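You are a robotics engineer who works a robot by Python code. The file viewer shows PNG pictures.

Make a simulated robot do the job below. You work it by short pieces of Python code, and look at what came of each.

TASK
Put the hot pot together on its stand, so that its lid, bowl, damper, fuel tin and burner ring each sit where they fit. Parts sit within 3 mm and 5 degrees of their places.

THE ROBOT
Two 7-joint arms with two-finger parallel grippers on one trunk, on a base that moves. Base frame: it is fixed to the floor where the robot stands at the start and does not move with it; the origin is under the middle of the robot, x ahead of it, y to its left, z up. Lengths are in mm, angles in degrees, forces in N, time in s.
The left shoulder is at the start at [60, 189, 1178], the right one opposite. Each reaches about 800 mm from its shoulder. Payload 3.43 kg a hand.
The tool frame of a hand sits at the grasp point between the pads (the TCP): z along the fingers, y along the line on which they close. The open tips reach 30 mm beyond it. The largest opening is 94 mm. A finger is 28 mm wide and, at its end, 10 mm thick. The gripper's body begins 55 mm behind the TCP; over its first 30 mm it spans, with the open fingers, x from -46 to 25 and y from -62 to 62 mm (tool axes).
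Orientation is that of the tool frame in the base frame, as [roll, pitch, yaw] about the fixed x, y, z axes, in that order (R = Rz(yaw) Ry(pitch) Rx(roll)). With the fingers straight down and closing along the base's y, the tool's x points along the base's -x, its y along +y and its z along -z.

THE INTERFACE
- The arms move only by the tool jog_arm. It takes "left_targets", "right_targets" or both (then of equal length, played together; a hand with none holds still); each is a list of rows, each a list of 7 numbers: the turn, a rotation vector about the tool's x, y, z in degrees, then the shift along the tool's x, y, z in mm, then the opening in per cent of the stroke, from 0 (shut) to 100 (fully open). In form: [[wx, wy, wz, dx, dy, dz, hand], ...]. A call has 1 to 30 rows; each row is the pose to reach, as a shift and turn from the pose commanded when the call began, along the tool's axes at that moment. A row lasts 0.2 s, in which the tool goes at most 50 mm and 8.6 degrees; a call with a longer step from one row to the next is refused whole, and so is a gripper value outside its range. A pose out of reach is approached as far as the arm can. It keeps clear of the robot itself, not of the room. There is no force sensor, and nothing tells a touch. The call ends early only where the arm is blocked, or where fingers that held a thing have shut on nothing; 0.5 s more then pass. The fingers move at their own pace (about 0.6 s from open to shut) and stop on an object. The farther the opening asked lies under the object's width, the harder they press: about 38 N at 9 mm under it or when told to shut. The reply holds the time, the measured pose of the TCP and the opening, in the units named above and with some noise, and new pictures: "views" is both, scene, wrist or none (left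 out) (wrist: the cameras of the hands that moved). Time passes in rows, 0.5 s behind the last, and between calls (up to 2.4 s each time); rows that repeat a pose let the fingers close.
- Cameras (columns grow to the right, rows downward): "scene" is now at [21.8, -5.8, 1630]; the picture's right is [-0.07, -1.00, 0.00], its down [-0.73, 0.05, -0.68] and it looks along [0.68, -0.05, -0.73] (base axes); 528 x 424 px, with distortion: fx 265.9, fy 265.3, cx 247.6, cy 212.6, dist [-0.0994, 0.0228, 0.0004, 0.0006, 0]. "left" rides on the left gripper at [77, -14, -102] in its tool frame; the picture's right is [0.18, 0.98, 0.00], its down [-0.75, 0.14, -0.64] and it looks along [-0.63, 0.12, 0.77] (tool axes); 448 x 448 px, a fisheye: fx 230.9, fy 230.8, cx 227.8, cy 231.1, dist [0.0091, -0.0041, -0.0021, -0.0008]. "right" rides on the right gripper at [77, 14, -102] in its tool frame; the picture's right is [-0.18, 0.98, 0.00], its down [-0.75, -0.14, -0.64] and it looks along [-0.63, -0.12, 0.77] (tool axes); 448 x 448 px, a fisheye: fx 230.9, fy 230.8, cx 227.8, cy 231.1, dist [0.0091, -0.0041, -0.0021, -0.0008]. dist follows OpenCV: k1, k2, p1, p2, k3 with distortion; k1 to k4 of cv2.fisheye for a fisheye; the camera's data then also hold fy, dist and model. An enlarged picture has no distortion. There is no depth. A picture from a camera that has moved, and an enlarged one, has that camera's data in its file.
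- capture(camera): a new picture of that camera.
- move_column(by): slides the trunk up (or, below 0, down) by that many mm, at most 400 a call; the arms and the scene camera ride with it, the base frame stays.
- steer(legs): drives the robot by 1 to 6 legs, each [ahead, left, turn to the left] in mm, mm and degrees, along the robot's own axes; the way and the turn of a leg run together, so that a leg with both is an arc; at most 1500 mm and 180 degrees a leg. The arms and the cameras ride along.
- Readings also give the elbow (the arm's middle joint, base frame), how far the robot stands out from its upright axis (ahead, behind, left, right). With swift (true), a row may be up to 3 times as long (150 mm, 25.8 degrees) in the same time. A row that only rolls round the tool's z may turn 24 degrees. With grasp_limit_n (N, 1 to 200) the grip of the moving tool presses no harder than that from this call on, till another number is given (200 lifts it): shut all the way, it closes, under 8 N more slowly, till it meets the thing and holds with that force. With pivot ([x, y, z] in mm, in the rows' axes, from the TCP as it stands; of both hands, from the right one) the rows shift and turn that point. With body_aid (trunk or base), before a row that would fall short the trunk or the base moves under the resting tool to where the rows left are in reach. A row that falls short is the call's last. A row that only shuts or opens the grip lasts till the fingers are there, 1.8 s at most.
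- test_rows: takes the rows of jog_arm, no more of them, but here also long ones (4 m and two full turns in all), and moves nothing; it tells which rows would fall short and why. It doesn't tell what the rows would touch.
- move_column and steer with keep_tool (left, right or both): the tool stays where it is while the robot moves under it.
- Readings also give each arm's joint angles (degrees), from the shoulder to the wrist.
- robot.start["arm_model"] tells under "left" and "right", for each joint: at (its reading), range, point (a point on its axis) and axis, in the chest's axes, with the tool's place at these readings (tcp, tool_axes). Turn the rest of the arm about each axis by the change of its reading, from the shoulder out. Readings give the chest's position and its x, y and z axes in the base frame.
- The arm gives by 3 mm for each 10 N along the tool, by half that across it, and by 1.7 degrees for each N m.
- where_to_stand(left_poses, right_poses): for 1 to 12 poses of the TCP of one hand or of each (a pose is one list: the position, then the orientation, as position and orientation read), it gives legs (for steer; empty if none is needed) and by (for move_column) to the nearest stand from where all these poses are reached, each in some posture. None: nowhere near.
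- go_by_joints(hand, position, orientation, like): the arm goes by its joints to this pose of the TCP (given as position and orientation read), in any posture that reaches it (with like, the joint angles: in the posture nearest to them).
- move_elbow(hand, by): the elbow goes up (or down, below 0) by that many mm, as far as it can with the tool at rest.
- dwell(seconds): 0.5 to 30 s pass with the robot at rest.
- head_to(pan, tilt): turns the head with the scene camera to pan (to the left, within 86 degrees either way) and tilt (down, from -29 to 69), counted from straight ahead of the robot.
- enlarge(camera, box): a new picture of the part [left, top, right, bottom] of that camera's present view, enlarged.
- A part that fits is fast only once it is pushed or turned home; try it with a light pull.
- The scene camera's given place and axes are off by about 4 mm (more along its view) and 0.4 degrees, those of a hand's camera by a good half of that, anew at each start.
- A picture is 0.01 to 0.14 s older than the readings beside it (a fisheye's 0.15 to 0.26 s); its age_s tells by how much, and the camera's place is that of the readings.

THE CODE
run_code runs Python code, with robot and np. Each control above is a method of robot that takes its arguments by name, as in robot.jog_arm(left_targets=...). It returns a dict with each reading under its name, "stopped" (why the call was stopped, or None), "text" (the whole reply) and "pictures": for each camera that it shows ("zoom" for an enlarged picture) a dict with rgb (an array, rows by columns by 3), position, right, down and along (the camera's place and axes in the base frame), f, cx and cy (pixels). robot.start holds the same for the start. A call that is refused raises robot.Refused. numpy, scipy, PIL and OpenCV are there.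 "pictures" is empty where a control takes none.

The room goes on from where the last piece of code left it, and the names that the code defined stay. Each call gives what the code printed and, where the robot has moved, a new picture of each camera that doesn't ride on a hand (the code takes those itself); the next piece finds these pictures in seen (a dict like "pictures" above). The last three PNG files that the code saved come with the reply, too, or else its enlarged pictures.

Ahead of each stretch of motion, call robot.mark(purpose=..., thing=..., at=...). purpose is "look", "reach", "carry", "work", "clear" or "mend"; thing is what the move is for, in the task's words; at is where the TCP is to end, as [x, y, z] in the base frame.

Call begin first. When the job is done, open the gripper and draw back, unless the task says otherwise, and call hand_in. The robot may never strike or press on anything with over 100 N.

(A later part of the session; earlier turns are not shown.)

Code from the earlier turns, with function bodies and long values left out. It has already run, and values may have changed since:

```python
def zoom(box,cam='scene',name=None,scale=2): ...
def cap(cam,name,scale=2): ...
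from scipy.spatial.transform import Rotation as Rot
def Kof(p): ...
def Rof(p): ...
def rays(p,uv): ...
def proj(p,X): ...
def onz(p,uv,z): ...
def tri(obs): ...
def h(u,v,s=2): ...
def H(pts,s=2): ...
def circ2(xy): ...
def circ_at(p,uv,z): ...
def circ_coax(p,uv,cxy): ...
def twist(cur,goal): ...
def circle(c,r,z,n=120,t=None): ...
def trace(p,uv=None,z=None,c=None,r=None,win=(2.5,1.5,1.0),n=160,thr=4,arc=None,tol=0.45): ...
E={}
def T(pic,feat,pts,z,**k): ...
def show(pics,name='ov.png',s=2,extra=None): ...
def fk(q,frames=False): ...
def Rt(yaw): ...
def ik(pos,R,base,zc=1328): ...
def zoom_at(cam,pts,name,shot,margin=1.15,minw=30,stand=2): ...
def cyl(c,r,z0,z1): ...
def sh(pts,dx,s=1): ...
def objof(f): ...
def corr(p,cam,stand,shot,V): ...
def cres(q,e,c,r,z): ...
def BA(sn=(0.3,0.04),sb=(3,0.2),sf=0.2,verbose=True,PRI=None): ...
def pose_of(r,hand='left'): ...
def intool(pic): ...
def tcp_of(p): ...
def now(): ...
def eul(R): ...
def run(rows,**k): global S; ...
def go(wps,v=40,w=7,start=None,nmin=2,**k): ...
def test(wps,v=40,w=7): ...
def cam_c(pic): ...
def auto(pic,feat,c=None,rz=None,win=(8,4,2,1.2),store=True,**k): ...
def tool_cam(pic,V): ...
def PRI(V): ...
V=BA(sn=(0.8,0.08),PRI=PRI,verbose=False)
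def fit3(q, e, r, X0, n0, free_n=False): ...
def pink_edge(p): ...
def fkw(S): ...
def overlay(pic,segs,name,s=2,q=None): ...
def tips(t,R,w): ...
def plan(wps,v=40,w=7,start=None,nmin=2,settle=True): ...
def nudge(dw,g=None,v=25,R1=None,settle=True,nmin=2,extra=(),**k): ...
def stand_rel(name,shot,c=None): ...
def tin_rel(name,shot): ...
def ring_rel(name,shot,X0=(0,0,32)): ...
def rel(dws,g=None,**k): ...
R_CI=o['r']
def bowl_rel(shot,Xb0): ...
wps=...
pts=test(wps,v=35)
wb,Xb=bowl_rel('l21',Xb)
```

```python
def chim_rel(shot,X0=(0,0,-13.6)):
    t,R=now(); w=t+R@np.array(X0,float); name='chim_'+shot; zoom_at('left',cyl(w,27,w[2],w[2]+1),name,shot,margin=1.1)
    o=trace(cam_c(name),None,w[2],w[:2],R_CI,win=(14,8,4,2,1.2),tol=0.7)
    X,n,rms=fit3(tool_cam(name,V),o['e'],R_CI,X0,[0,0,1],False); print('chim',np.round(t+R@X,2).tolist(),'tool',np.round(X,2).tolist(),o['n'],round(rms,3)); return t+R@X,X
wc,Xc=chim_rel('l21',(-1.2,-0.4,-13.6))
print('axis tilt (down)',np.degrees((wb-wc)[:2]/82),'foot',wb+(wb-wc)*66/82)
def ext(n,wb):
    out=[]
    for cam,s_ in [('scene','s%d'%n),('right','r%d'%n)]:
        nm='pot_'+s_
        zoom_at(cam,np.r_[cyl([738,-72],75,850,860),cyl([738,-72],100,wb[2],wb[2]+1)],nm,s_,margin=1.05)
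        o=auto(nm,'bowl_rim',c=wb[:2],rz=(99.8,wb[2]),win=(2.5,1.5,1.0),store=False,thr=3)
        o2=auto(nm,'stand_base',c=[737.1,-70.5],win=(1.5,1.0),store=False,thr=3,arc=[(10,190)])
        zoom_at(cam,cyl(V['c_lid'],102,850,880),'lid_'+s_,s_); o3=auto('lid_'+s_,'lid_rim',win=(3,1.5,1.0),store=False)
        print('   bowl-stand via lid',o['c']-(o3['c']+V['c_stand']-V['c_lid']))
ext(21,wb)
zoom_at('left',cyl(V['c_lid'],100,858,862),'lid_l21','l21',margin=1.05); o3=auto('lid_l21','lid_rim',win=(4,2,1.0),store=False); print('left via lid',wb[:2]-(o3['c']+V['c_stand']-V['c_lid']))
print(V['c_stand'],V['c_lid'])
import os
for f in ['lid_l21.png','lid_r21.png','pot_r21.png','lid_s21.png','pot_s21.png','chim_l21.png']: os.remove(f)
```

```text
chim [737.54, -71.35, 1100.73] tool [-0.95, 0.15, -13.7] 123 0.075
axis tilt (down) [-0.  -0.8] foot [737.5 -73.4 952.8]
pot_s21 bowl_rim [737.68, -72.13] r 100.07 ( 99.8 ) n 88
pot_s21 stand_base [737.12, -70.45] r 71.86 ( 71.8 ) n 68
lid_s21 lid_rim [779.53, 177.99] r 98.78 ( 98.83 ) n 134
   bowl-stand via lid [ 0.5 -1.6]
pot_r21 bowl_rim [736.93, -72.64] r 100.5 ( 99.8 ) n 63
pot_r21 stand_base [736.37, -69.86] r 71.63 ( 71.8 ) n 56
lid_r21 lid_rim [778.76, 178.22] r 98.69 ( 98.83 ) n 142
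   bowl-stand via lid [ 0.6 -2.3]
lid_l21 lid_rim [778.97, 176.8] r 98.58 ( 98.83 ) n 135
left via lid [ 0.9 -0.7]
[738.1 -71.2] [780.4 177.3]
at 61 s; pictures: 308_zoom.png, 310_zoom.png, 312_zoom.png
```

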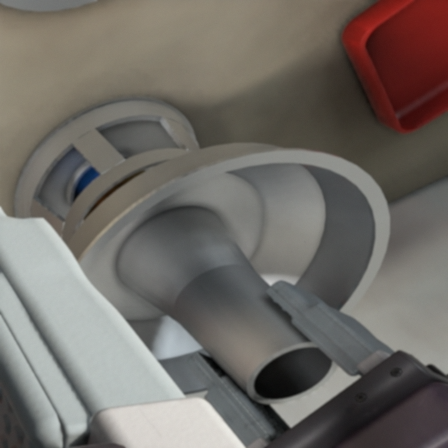

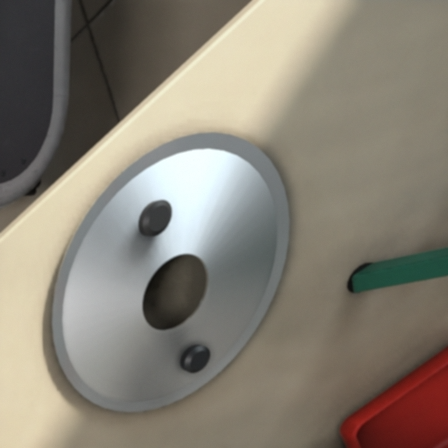

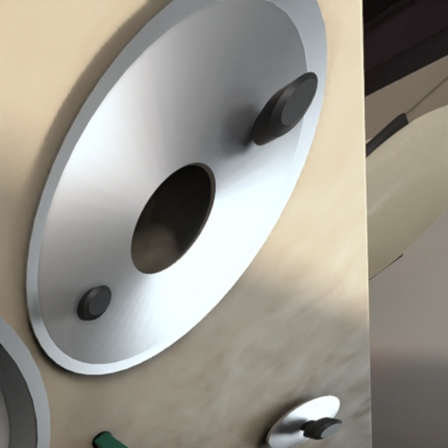

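```python
t,R=now()
nudge([-0.5,0.3,-13],v=12,R1=Rot.from_euler('x',0.5,degrees=True).as_matrix()@R)
def bowl_all(n):
    global wb,Xb,wc,Xc
    wb,Xb=bowl_rel('l%d'%n,Xb); wc,Xc=chim_rel('l%d'%n,Xc)
    print('axis tilt (down)',np.degrees((wb-wc)[:2]/82),'foot',wb+(wb-wc)*66/82)
    zoom_at('left',cyl(V['c_lid'],100,858,862),'lid_l%d'%n,'l%d'%n,margin=1.05); o3=auto('lid_l%d'%n,'lid_rim',win=(4,2,1.0),store=False); print('left via lid',wb[:2]-(o3['c']+V['c_stand']-V['c_lid']))
    ext(n,wb)
bowl_all(22)
```

```text
rows 5 stopped None | read [737.2, -69.7, 1074.6] [179.8, 0.1, 125.1] | cam [738.44, -68.89, 1073.96] [179.71, 0.22, 125.14] | grip 48.6 | q [-2.1, 51.8, 19.8, 62.2, -0.4, 46.2, 58.9] chest z 1327.5
["left joints allow a turn about the tool's z of: [230.0, -110.0]"]
rim [739.04, -70.9, 1005.71] tool [-1.73, -1.0, 68.26] tilt [0.14, -0.57] 102 0.143
chim [738.96, -69.6, 1087.66] tool [-0.93, 0.09, -13.7] 110 0.073
axis tilt (down) [ 0.1 -0.9] foot [739.1 -71.9 939.7]
lid_l22 lid_rim [779.88, 176.66] r 98.52 ( 98.83 ) n 129
left via lid [1.5 1. ]
pot_s22 bowl_rim [738.1, -71.11] r 100.03 ( 99.8 ) n 90
pot_s22 stand_base [737.0, -70.67] r 71.88 ( 71.8 ) n 62
lid_s22 lid_rim [779.52, 177.89] r 98.78 ( 98.83 ) n 134
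   bowl-stand via lid [ 1.  -0.5]
pot_r22 bowl_rim [737.45, -70.81] r 100.58 ( 99.8 ) n 57
pot_r22 stand_base [736.29, -69.99] r 71.68 ( 71.8 ) n 59
lid_r22 lid_rim [778.75, 178.22] r 98.71 ( 98.83 ) n 140
   bowl-stand via lid [ 1.1 -0.5]
at 62 s; pictures: scene, lid_s22.png, pot_r22.png, lid_r22.png
```

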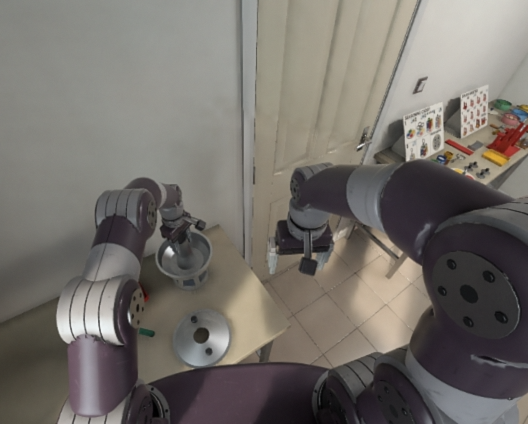

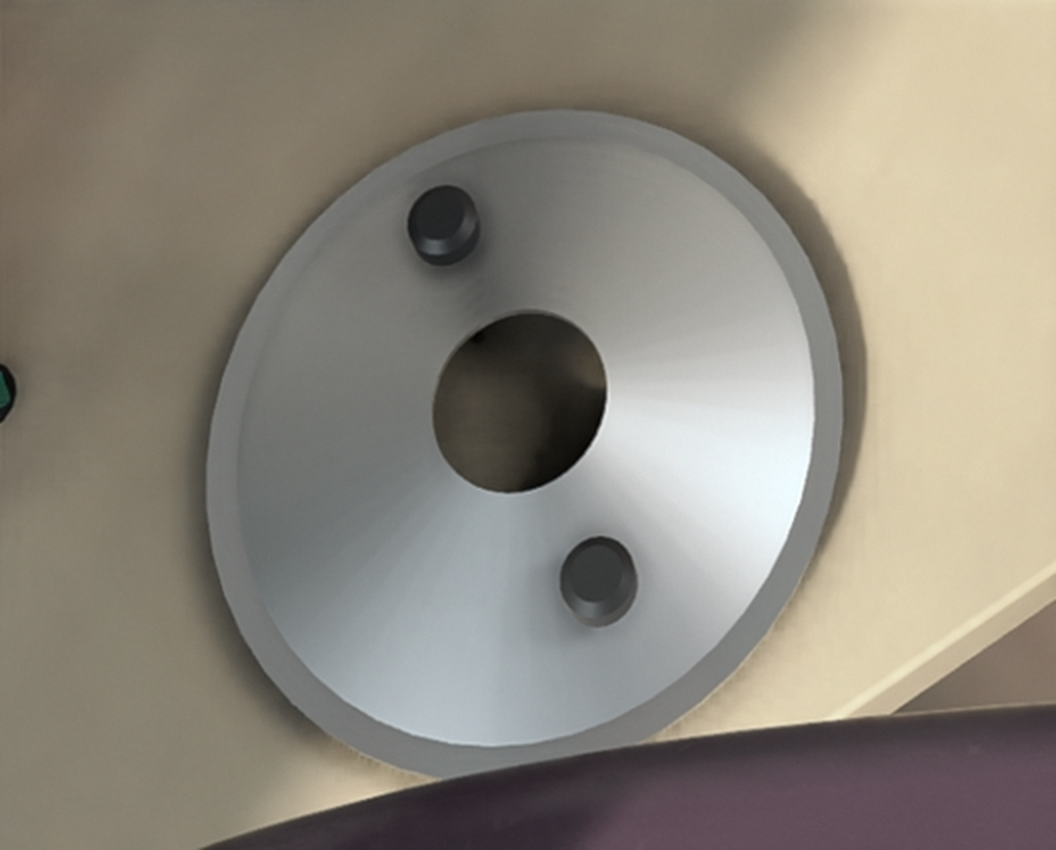

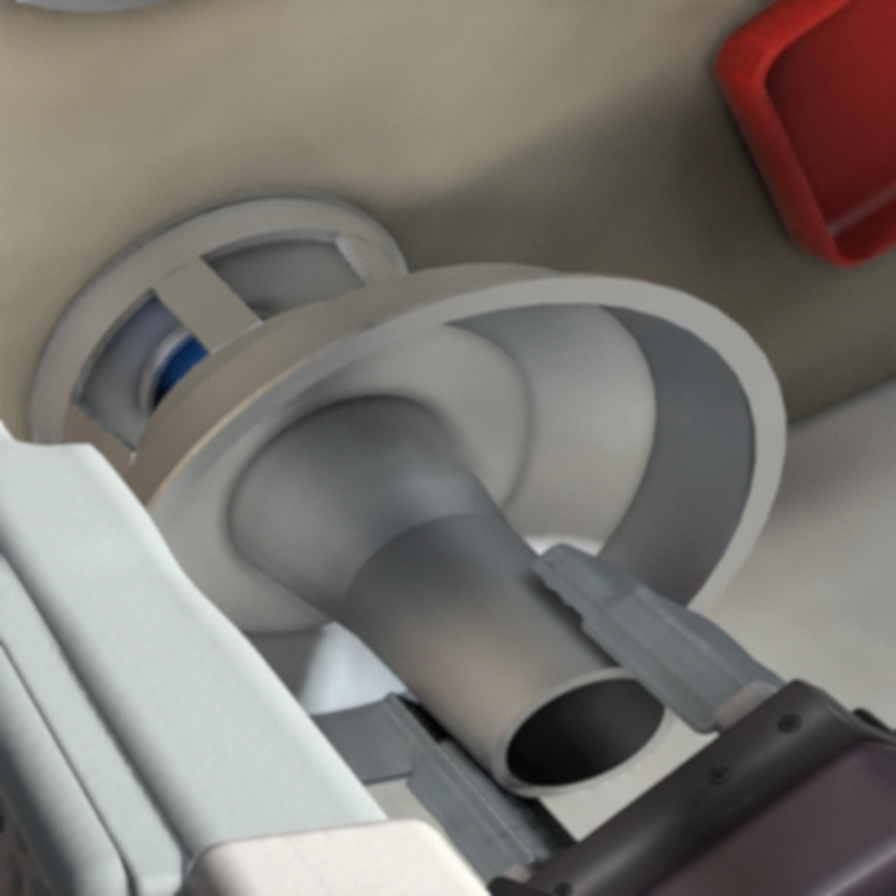

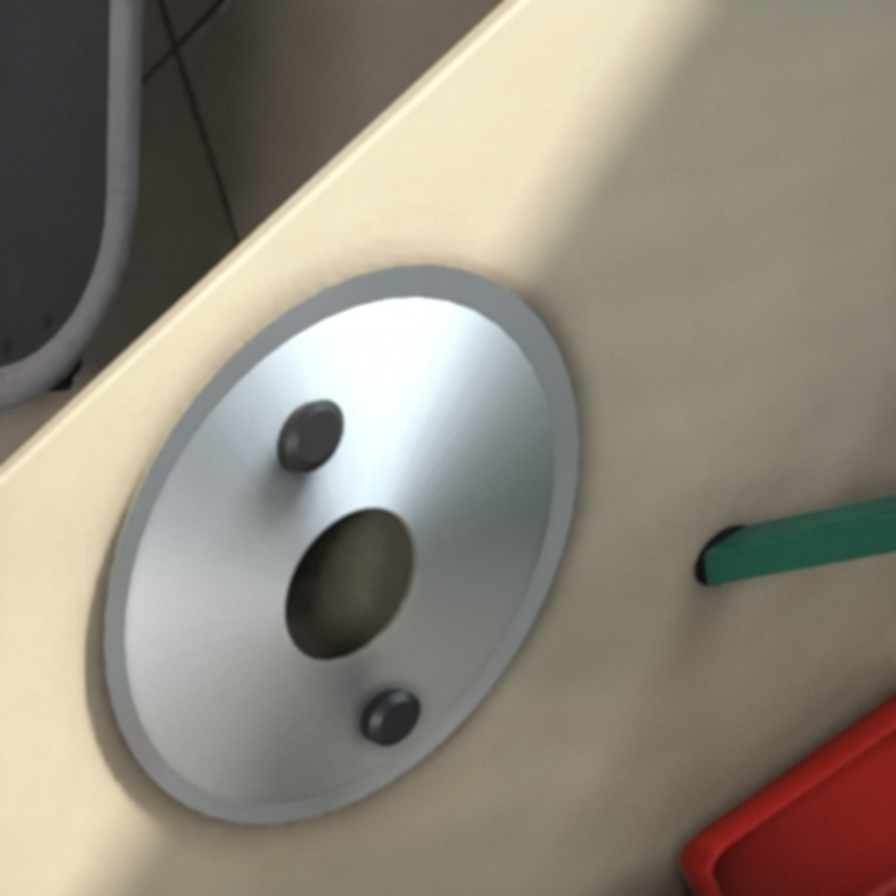

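```python
rel([(-0.8,0,-1),(-1.0,0,-3.5),(-1.0,0,-6.5),(-1.0,0,-9.5),(-1.0,0,-11.5),(-1.0,0,-12)])
bowl_all(23)
```

```text
rows 6 stopped None | read [736.8, -69.4, 1064.7] [179.4, -0.2, 125.0] | cam [737.06, -71.28, 1064.49] [179.45, -0.18, 125.2] | grip 48.6 | q [-2.1, 53.7, 19.6, 60.9, 0.0, 46.3, 58.6] chest z 1327.7
["left joints allow a turn about the tool's z of: [230.0, -110.0]"]
rim [737.68, -72.64, 996.33] tool [-1.69, -0.93, 68.15] tilt [0.12, -0.29] 109 0.155
chim [737.59, -72.06, 1078.36] tool [-0.89, 0.11, -13.87] 160 0.093
axis tilt (down) [ 0.1 -0.4] foot [737.8 -73.1 930.3]
lid_l23 lid_rim [779.32, 175.93] r 98.78 ( 98.83 ) n 123
left via lid [ 0.7 -0. ]
pot_s23 bowl_rim [737.15, -71.16] r 99.93 ( 99.8 ) n 127
pot_s23 stand_base [737.08, -70.49] r 71.84 ( 71.8 ) n 55
lid_s23 lid_rim [779.66, 177.99] r 98.77 ( 98.83 ) n 135
   bowl-stand via lid [-0.1 -0.6]
pot_r23 bowl_rim [736.57, -71.28] r 100.44 ( 99.8 ) n 65
pot_r23 stand_base [736.43, -70.08] r 71.62 ( 71.8 ) n 52
lid_r23 lid_rim [778.86, 178.11] r 98.69 ( 98.83 ) n 139
   bowl-stand via lid [ 0.1 -0.9]
at 64 s; pictures: scene, lid_s23.png, pot_r23.png, lid_r23.png
```

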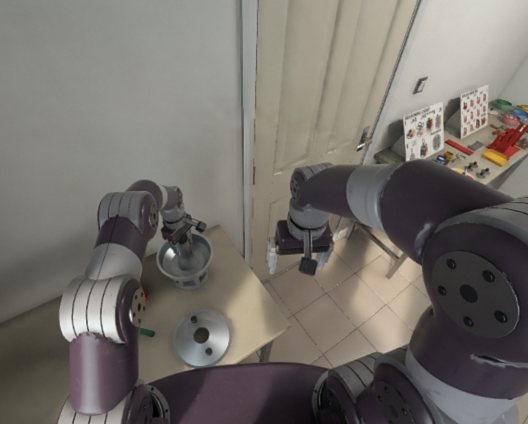

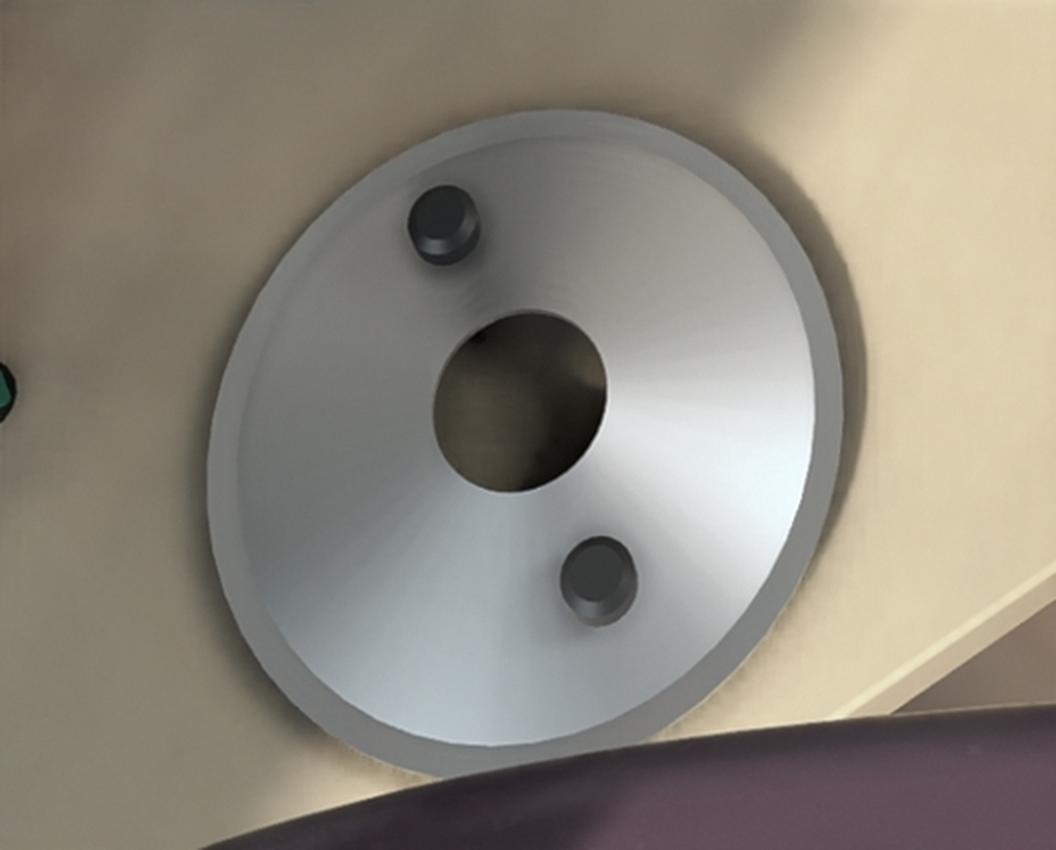

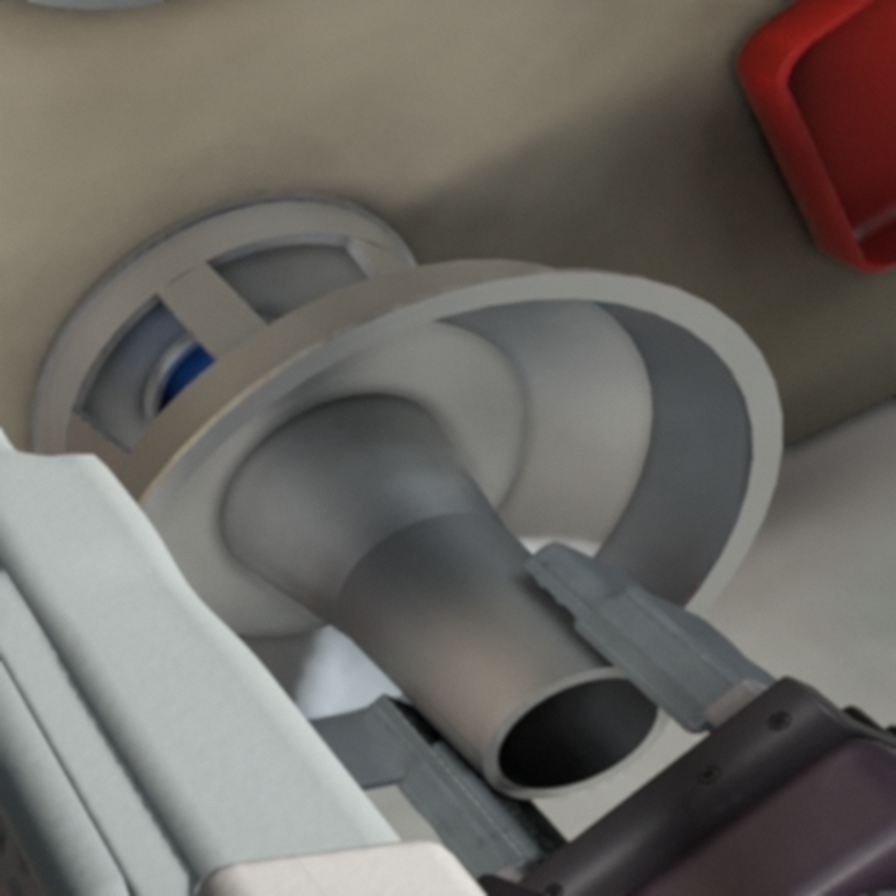

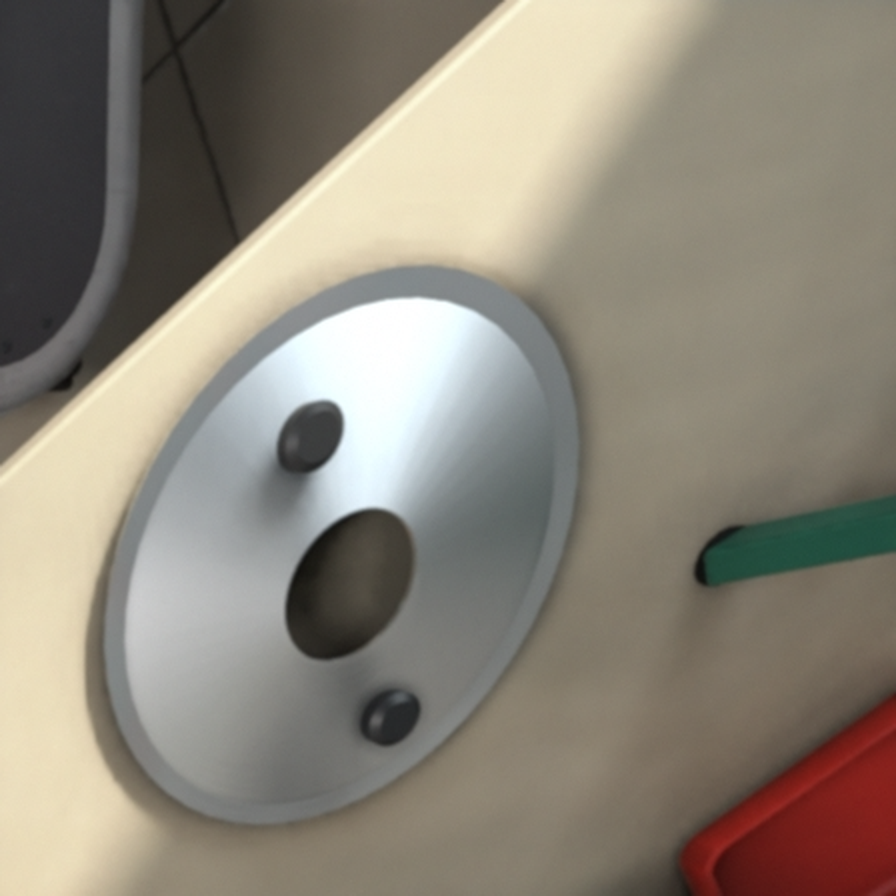

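```python
robot.mark(purpose='clear',thing='bowl',at=[737,-71,1130])
run([[0,0,0,0,0,0,72]])
bowl_all(24)
T('lid1','knobA_top',[(456,331),(514,329),(486,296),(483,365)],895)
T('lid_s23','knobA_top',[(570,574),(628,570),(600,541),(597,602)],895)
T('lid_l4','knobA_top',[(228,398),(326,428),(260,387),(302,442)],895)
for k in ['lid1','lid_s23','lid_l4']:
    e=E.pop((k,'knobA_top'))['e']; print(k,[(z,np.round(circ_at(cam_c(k),e,z)[0],1).tolist(),round(float(circ_at(cam_c(k),e,z)[1]),1)) for z in (890,895,900)])
print(tri([(cam_c('lid1'),h(485,330.5)),(cam_c('lid_s23'),h(599,572)),(cam_c('lid_l4'),h(278,414)),(cam_c('lid1s'),h(625,560))]))
print(tri([(cam_c('lid1'),h(368,762)),(cam_c('lid_s23'),h(440,215)),(cam_c('lid0'),h(649,519)),(cam_c('lid1s'),h(684,208))]))
```

```text
rows 1 stopped None | read [735.1, -69.8, 1062.6] [179.5, -0.4, 125.1] | cam [735.35, -70.22, 1061.99] [179.38, -0.35, 125.15] | grip 67.7 | q [-2.2, 54.2, 19.5, 60.6, 0.0, 46.3, 58.6] chest z 1327.3
["left joints allow a turn about the tool's z of: [230.0, -110.0]"]
rim [736.84, -71.86, 995.86] tool [-2.6, -0.44, 66.12] tilt [0.02, -0.15] 109 0.144
chim [730.81, -66.26, 1084.78] tool [5.99, -1.19, -22.77] 42 0.065
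axis tilt (down) [ 4.2 -3.9] foot [741.7 -76.4 924.3]
lid_l24 lid_rim [778.65, 176.24] r 98.58 ( 98.83 ) n 125
left via lid [0.6 0.4]
pot_s24 bowl_rim [737.03, -71.6] r 99.87 ( 99.8 ) n 126
pot_s24 stand_base [737.07, -70.84] r 72.11 ( 71.8 ) n 57
lid_s24 lid_rim [779.56, 177.95] r 98.78 ( 98.83 ) n 135
   bowl-stand via lid [-0.1 -1. ]
pot_r24 bowl_rim [737.34, -70.81] r 99.31 ( 99.8 ) n 75
pot_r24 stand_base [736.3, -69.9] r 71.69 ( 71.8 ) n 52
lid_r24 lid_rim [778.72, 178.33] r 98.7 ( 98.83 ) n 137
   bowl-stand via lid [ 1.  -0.6]
lid1 knobA_top [774.1 237.6] 7.59 123
lid_s23 knobA_top [780.6 241.3] 8.8 70
lid_l4 knobA_top [782.1 239.6] 7.34 118
lid1 [(890, [775.9, 237.1], 7.7), (895, [775.1, 236.8], 7.6), (900, [774.4, 236.5], 7.5)]
lid_s23 [(890, [774.2, 236.6], 8.8), (895, [774.2, 238.1], 8.8), (900, [774.2, 239.5], 8.7)]
lid_l4 [(890, [777.1, 238.3], 7.6), (895, [784.5, 241.6], 7.2), (900, [791.9, 244.9], 6.8)]
(array([775.1, 237.3, 888.8]), [0.3, 0.8, 0.3, 0.4])
(array([784.6, 117. , 889.5]), [0.4, 0.8, 0.5, 0.4])
at 64 s; pictures: scene, lid_s24.png, pot_r24.png, lid_r24.png
```

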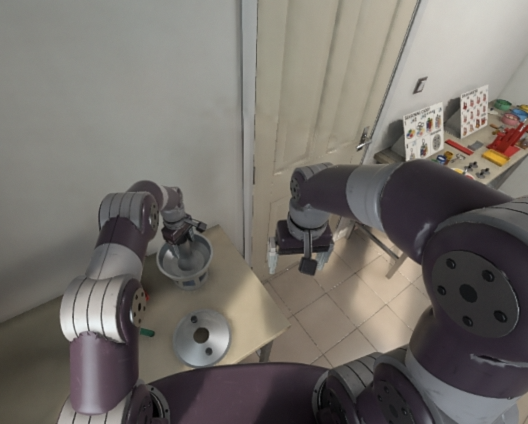

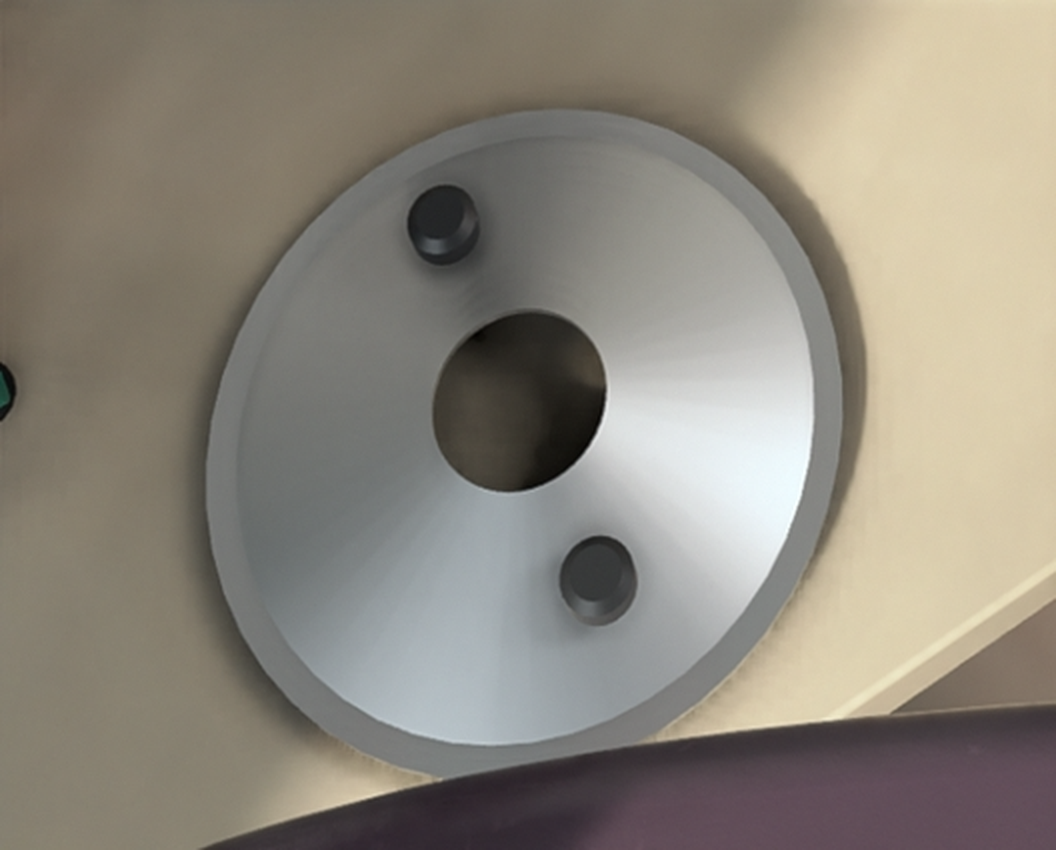

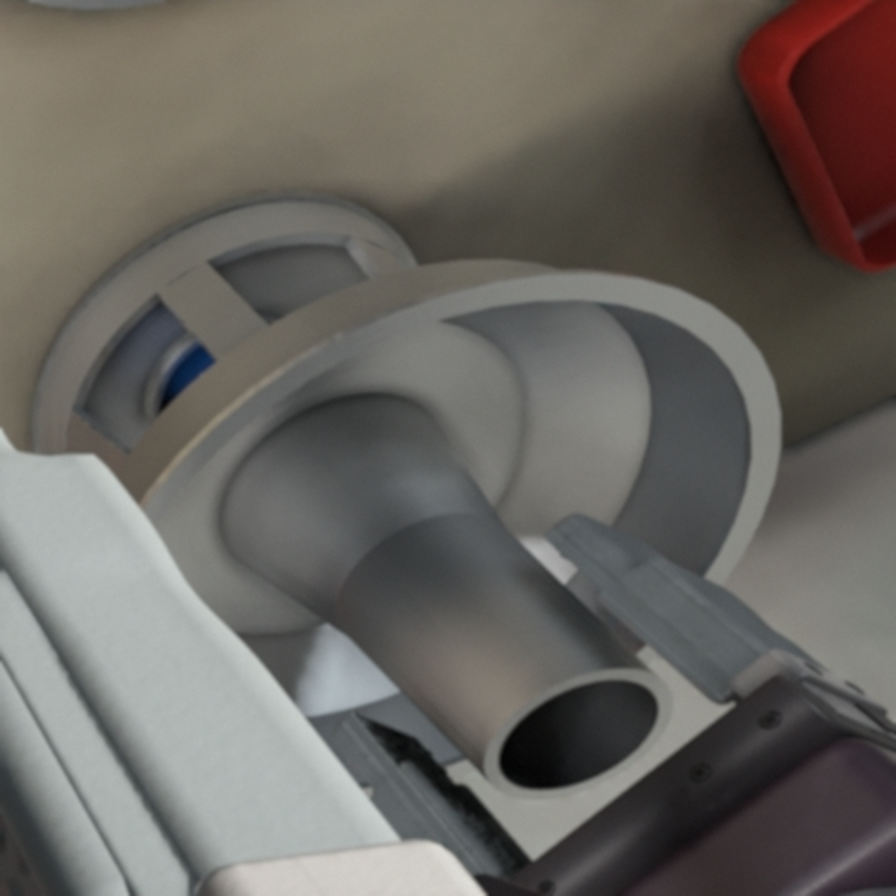

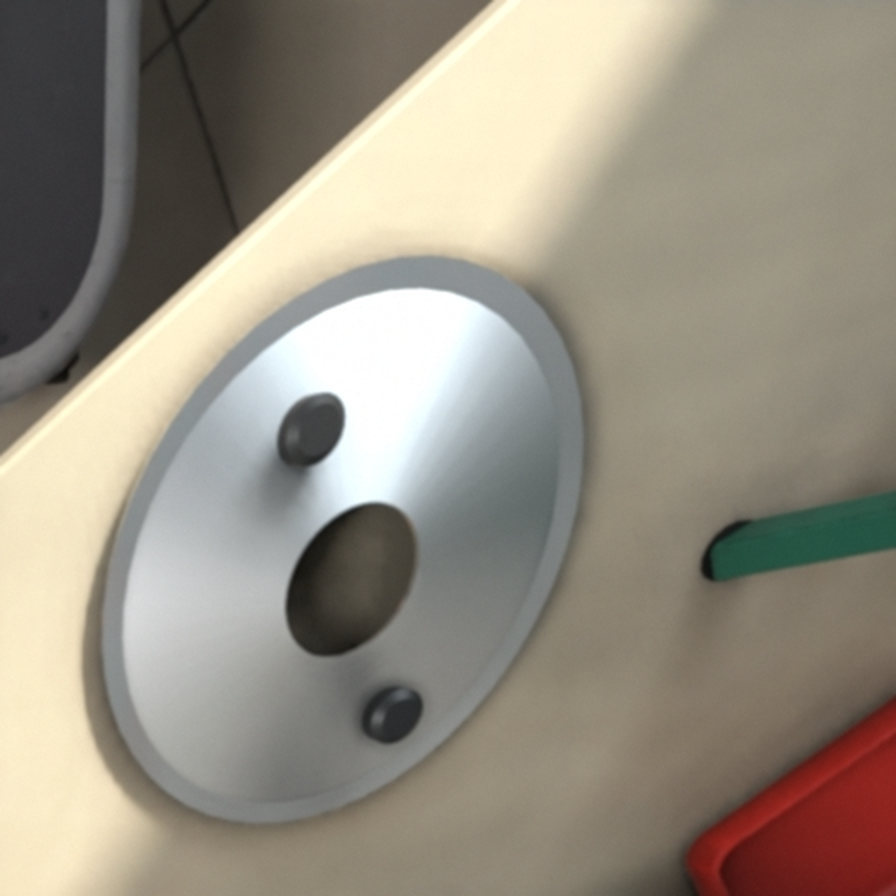

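```python
wc,Xc=chim_rel('l24',(-2,0.3,-15.9))
t,R=now()
robot.mark(purpose='reach',thing='lid',at=[775,237.3,908])
wps=[([t[0]+1,t[1],1118],126,72),([742,-20,1135],140,60),([765,150,1050],170,38),([775,232,965],184,36),([775,237.3,932],184.5,36)]
print(test(wps,v=45)); go(wps,v=45)
zoom_at('left',cyl([775,237.3],20,870,890),'knob_l25','l25',margin=1.1)
zoom_at('left',cyl(V['c_lid'],100,858,862),'lid_l25','l25',margin=1.05)
zoom_at('scene',np.r_[cyl([738,-72],75,850,860),cyl([738,-72],100,996,997),cyl([738,-72],25,1078,1079)],'pot_s25','s25',margin=1.05)
```

```text
chim [736.98, -71.8, 1077.74] tool [-2.13, 0.59, -15.76] 160 0.092
15 every row is in reach
[[ 735.4  -70.2 1079.9]
 [ 736.2  -70.2 1115.7]
 [ 738.4  -54.2 1129.8]
 [ 741.8  -21.8 1135. ]
 [ 746.2   12.4 1128.6]
 [ 751.6   52.4 1111.3]
 [ 757.    91.1 1089.4]
 [ 762.2  128.4 1065.2]
 [ 766.9  164.5 1039.5]
 [ 771.5  199.3 1011.7]
 [ 774.6  225.1  981.1]
 [ 775.   234.6  953.8]
 [ 775.   236.9  938.3]
 [ 775.   237.3  932.9]
 [ 775.   237.3  932. ]]
rows 15 stopped None | read [775.4, 237.1, 930.4] [-179.5, -0.1, -175.3] | cam [774.13, 235.51, 930.48] [-179.55, -0.16, -175.23] | grip 35.4 | q [-24.7, 38.6, 55.0, 99.7, 1.3, -13.8, 139.5] chest z 1327.9
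["left joints allow a turn about the tool's z of: [310.0, -30.0]"]
at 68 s; pictures: scene, knob_l25.png, lid_l25.png, pot_s25.png
```

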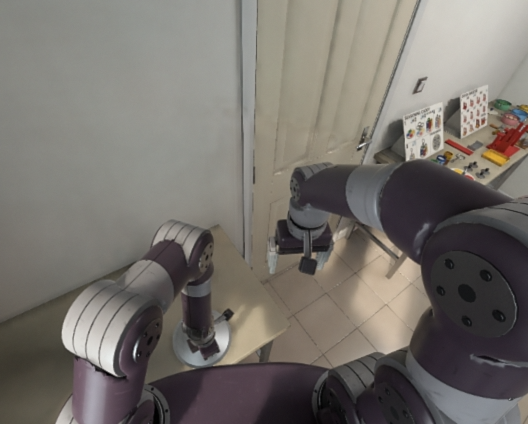

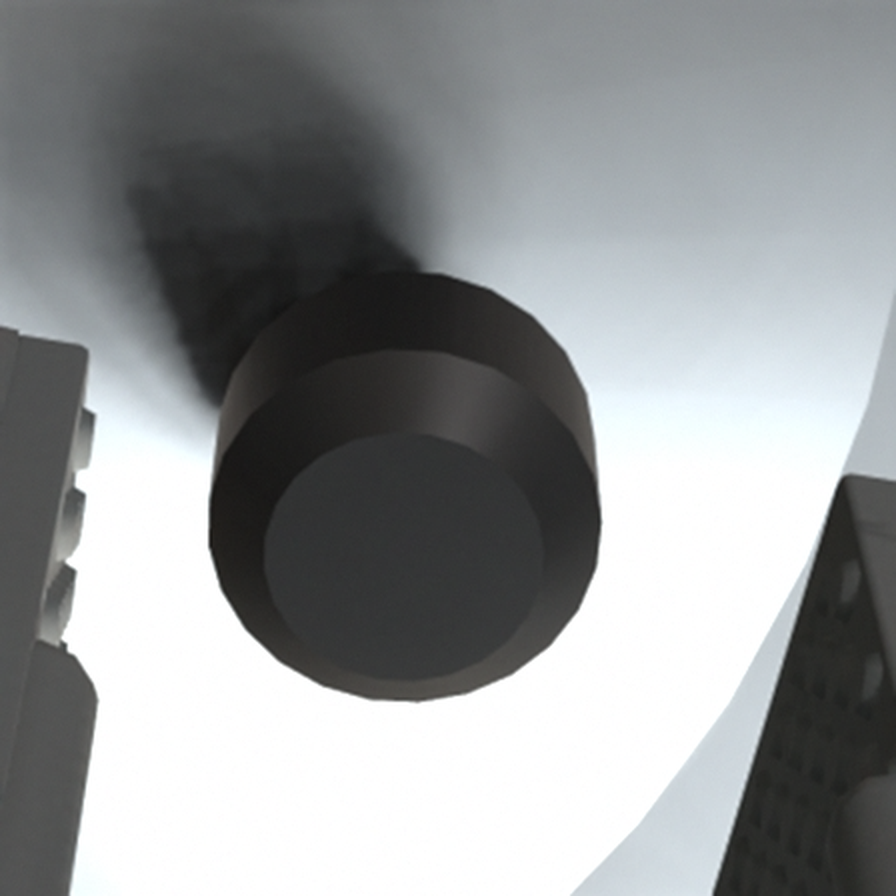

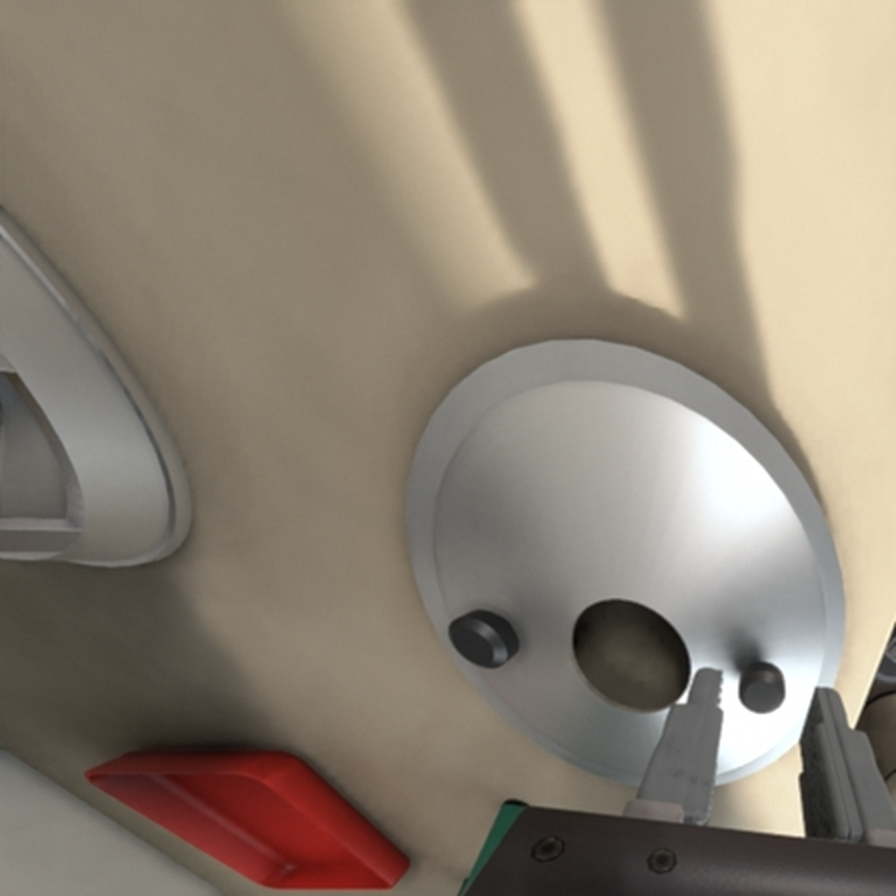

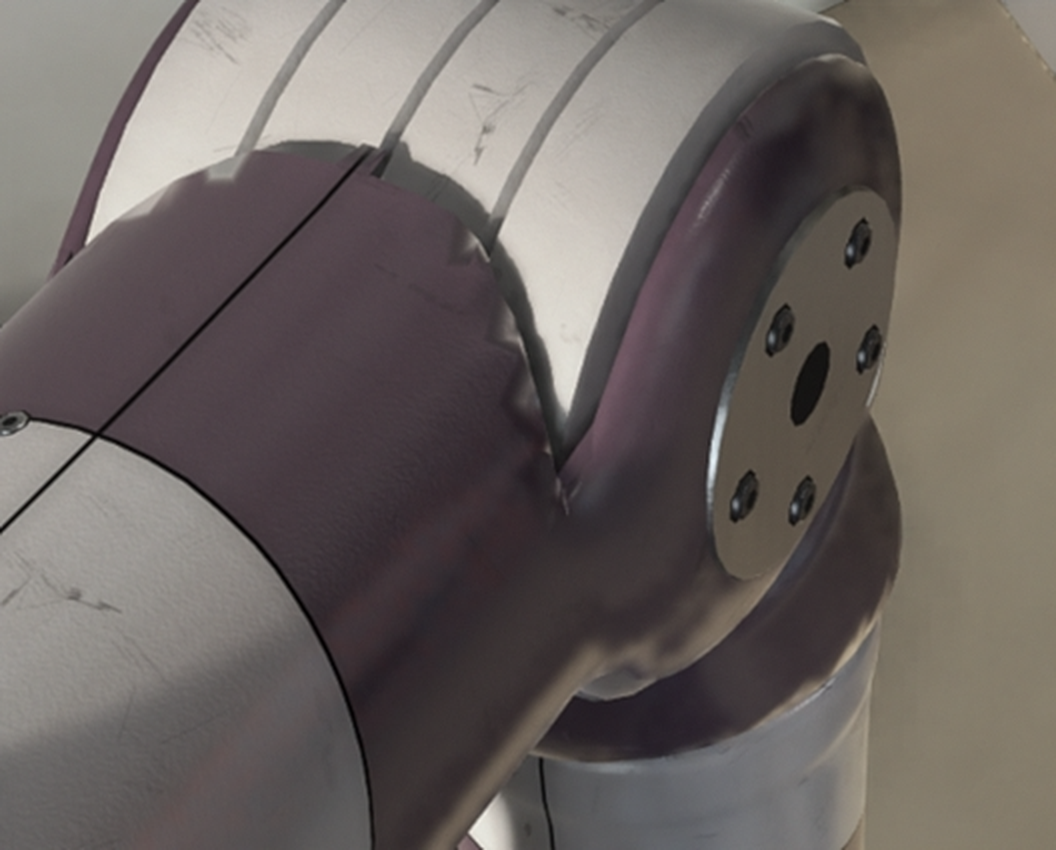

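```python
t,R=now(); dn=R.T@[0,0,-1]
o=auto('lid_l25','lid_rim',win=(3,2,1.0))
Xl,n,rms=fit3(tool_cam('lid_l25',V),o['e'],V['f_lid_rim'][0],[0,-60,70],dn); Wl=t+R@Xl; print(Xl,Wl,rms)
X2,n,rms=fit3(tool_cam('lid_l25',V),o['e'],V['f_lid_rim'][0],[0,-60,70],dn,True); print(X2,np.degrees((R@n)[:2]),rms)
zoom_at('left',cyl(Wl,30,878,880),'hole_l25','l25',margin=1.1)
o=trace(cam_c('hole_l25'),None,Wl[2]+19,Wl[:2],26.6,win=(6,3,2,1.2),tol=0.7); print('hole',circ_coax(cam_c('hole_l25'),o['e'],Wl[:2]),o['n'])
print('cone start',circ_coax(cam_c('lid_l25'),H([(434,530),(585,380),(823,610),(720,425),(480,425)]),Wl[:2]))
q=cam_c('knob_l25')
for zz in (886,888,890):
    cA,rA=circ_at(q,H([(264,555),(544,557),(405,433),(403,680)]),zz); cB=onz(cam_c('lid_l25'),H([(471,643)]),zz)[0,:2]; print(zz,cA,rA,cB,(cA+cB)/2)
cA,rA=circ_at(q,H([(264,555),(544,557),(405,433),(403,680)]),Wl[2]+29.3)
e_,z1,r1,_=circ_coax(q,H([(208,525),(601,523),(405,349),(405,702)]),cA); print('knob',cA,'shoulder',z1,r1)
for zz in (874,876,878): print(zz,np.linalg.norm(onz(q,H([(410,271)]),zz)[0,:2]-cA))
```

```text
lid_l25 lid_rim [779.07, 174.45] r 98.29 ( 98.83 ) n 137
[ -0.4 -61.   72.1] [779.5 174.2 858.9] 0.1667230448867898
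[ -0.5 -60.9  72.1] [-0.  -0.1] 0.15805865434601518
hole (np.float64(0.3344021478257352), np.float64(878.5), np.float64(26.881985470125713), array([779.7, 174.5])) 155
cone start (np.float64(0.7329309370405384), np.float64(855.75), np.float64(89.89164718507784), array([779.2, 173.5]))
886 [776.9 234.9] 7.845378119676797 [785.  111.6] [780.9 173.3]
888 [775.8 234.6] 7.737175183232222 [783.8 113.1] [779.8 173.8]
890 [774.7 234.4] 7.628972246835383 [782.6 114.5] [778.7 174.4]
knob [775.7 234.6] shoulder 885.0 11.068628025513709
874 10.610613447616219
876 11.487816756721168
878 12.365020516944499
at 68 s; pictures: hole_l25.png
```

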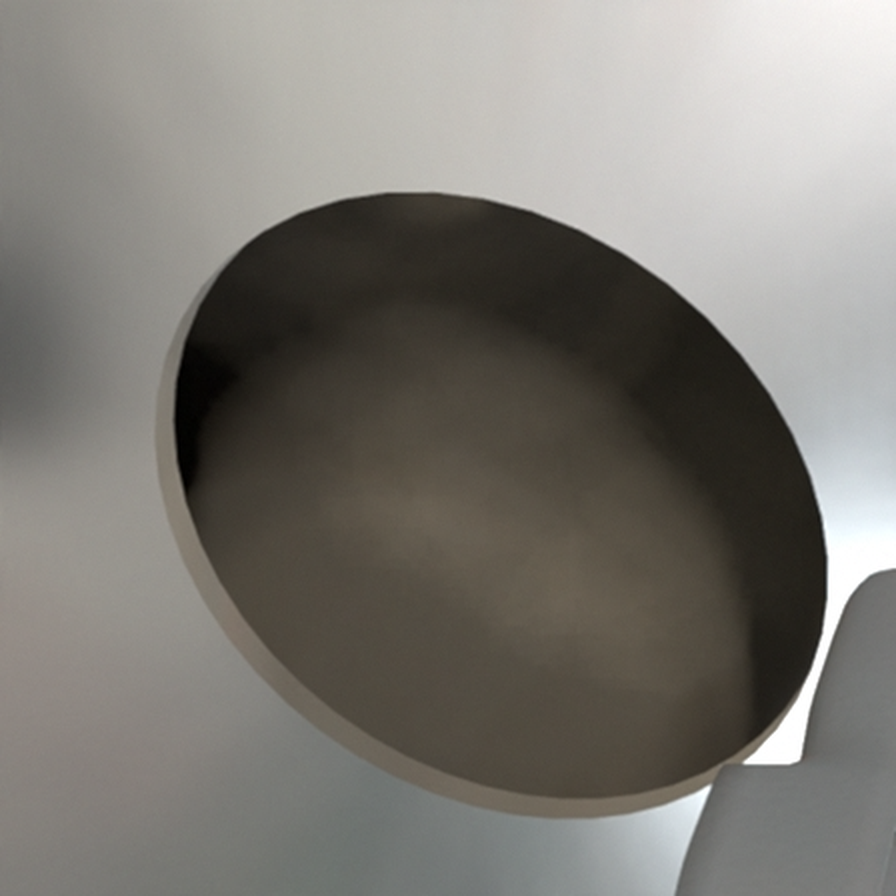

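```python
robot.mark(purpose='reach',thing='lid',at=[float(cA[0]),float(cA[1]),906.3])
nudge(np.r_[cA,906.5]-t-[0.4,0.5,0],g=32,v=18,R1=Rot.from_euler('xyz',[-179.8,-0.05,-175.7],degrees=True).as_matrix(),extra=[0],grasp_limit_n=7)
def lid_rel(shot,X0):
    t,R=now(); w=t+R@np.array(X0,float); name='lid_'+shot; zoom_at('left',cyl(w,100,w[2],w[2]+1),name,shot,margin=1.02)
    o=trace(cam_c(name),None,w[2],w[:2],98.8,win=(4,3,2,1.2),tol=0.6); E[(name,'lid_rim')]=o; show([name],'o1.png'); E.pop((name,'lid_rim'))
    X,n,rms=fit3(tool_cam(name,V),o['e'],V['f_lid_rim'][0],X0,[0,0,1],True); print('lid',np.round(t+R@X,2).tolist(),'tool',np.round(X,2).tolist(),'tilt',np.round(np.degrees((R@n)[:2]),2).tolist(),'in tool',np.round(np.degrees(n[:2]),2).tolist(),o['n'],round(rms,3))
    return t+R@X,X,R@n
wl,Xl,nl=lid_rel('l26',[-0.5,-60.5,47.5])
zoom_at('left',cyl(cA,24,870,890),'knob_l26','l26',margin=1.1)
```

```text
rows 6 stopped None | read [775.5, 235.8, 905.5] [-179.8, 0.3, -175.8] | cam [773.66, 233.98, 906.05] [179.99, 0.19, -175.77] | grip 22.0 | q [-24.1, 43.9, 55.3, 95.1, 0.8, -14.2, 138.8] chest z 1327.8
["left joints allow a turn about the tool's z of: [310.0, -30.0]"]
lid [778.62, 173.69, 858.72] tool [-0.34, -60.51, 47.32] tilt [0.03, 0.05] in tool [0.15, 0.03] 125 0.162
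at 70 s; pictures: scene, lid_l26.png, o1.png, knob_l26.png
```

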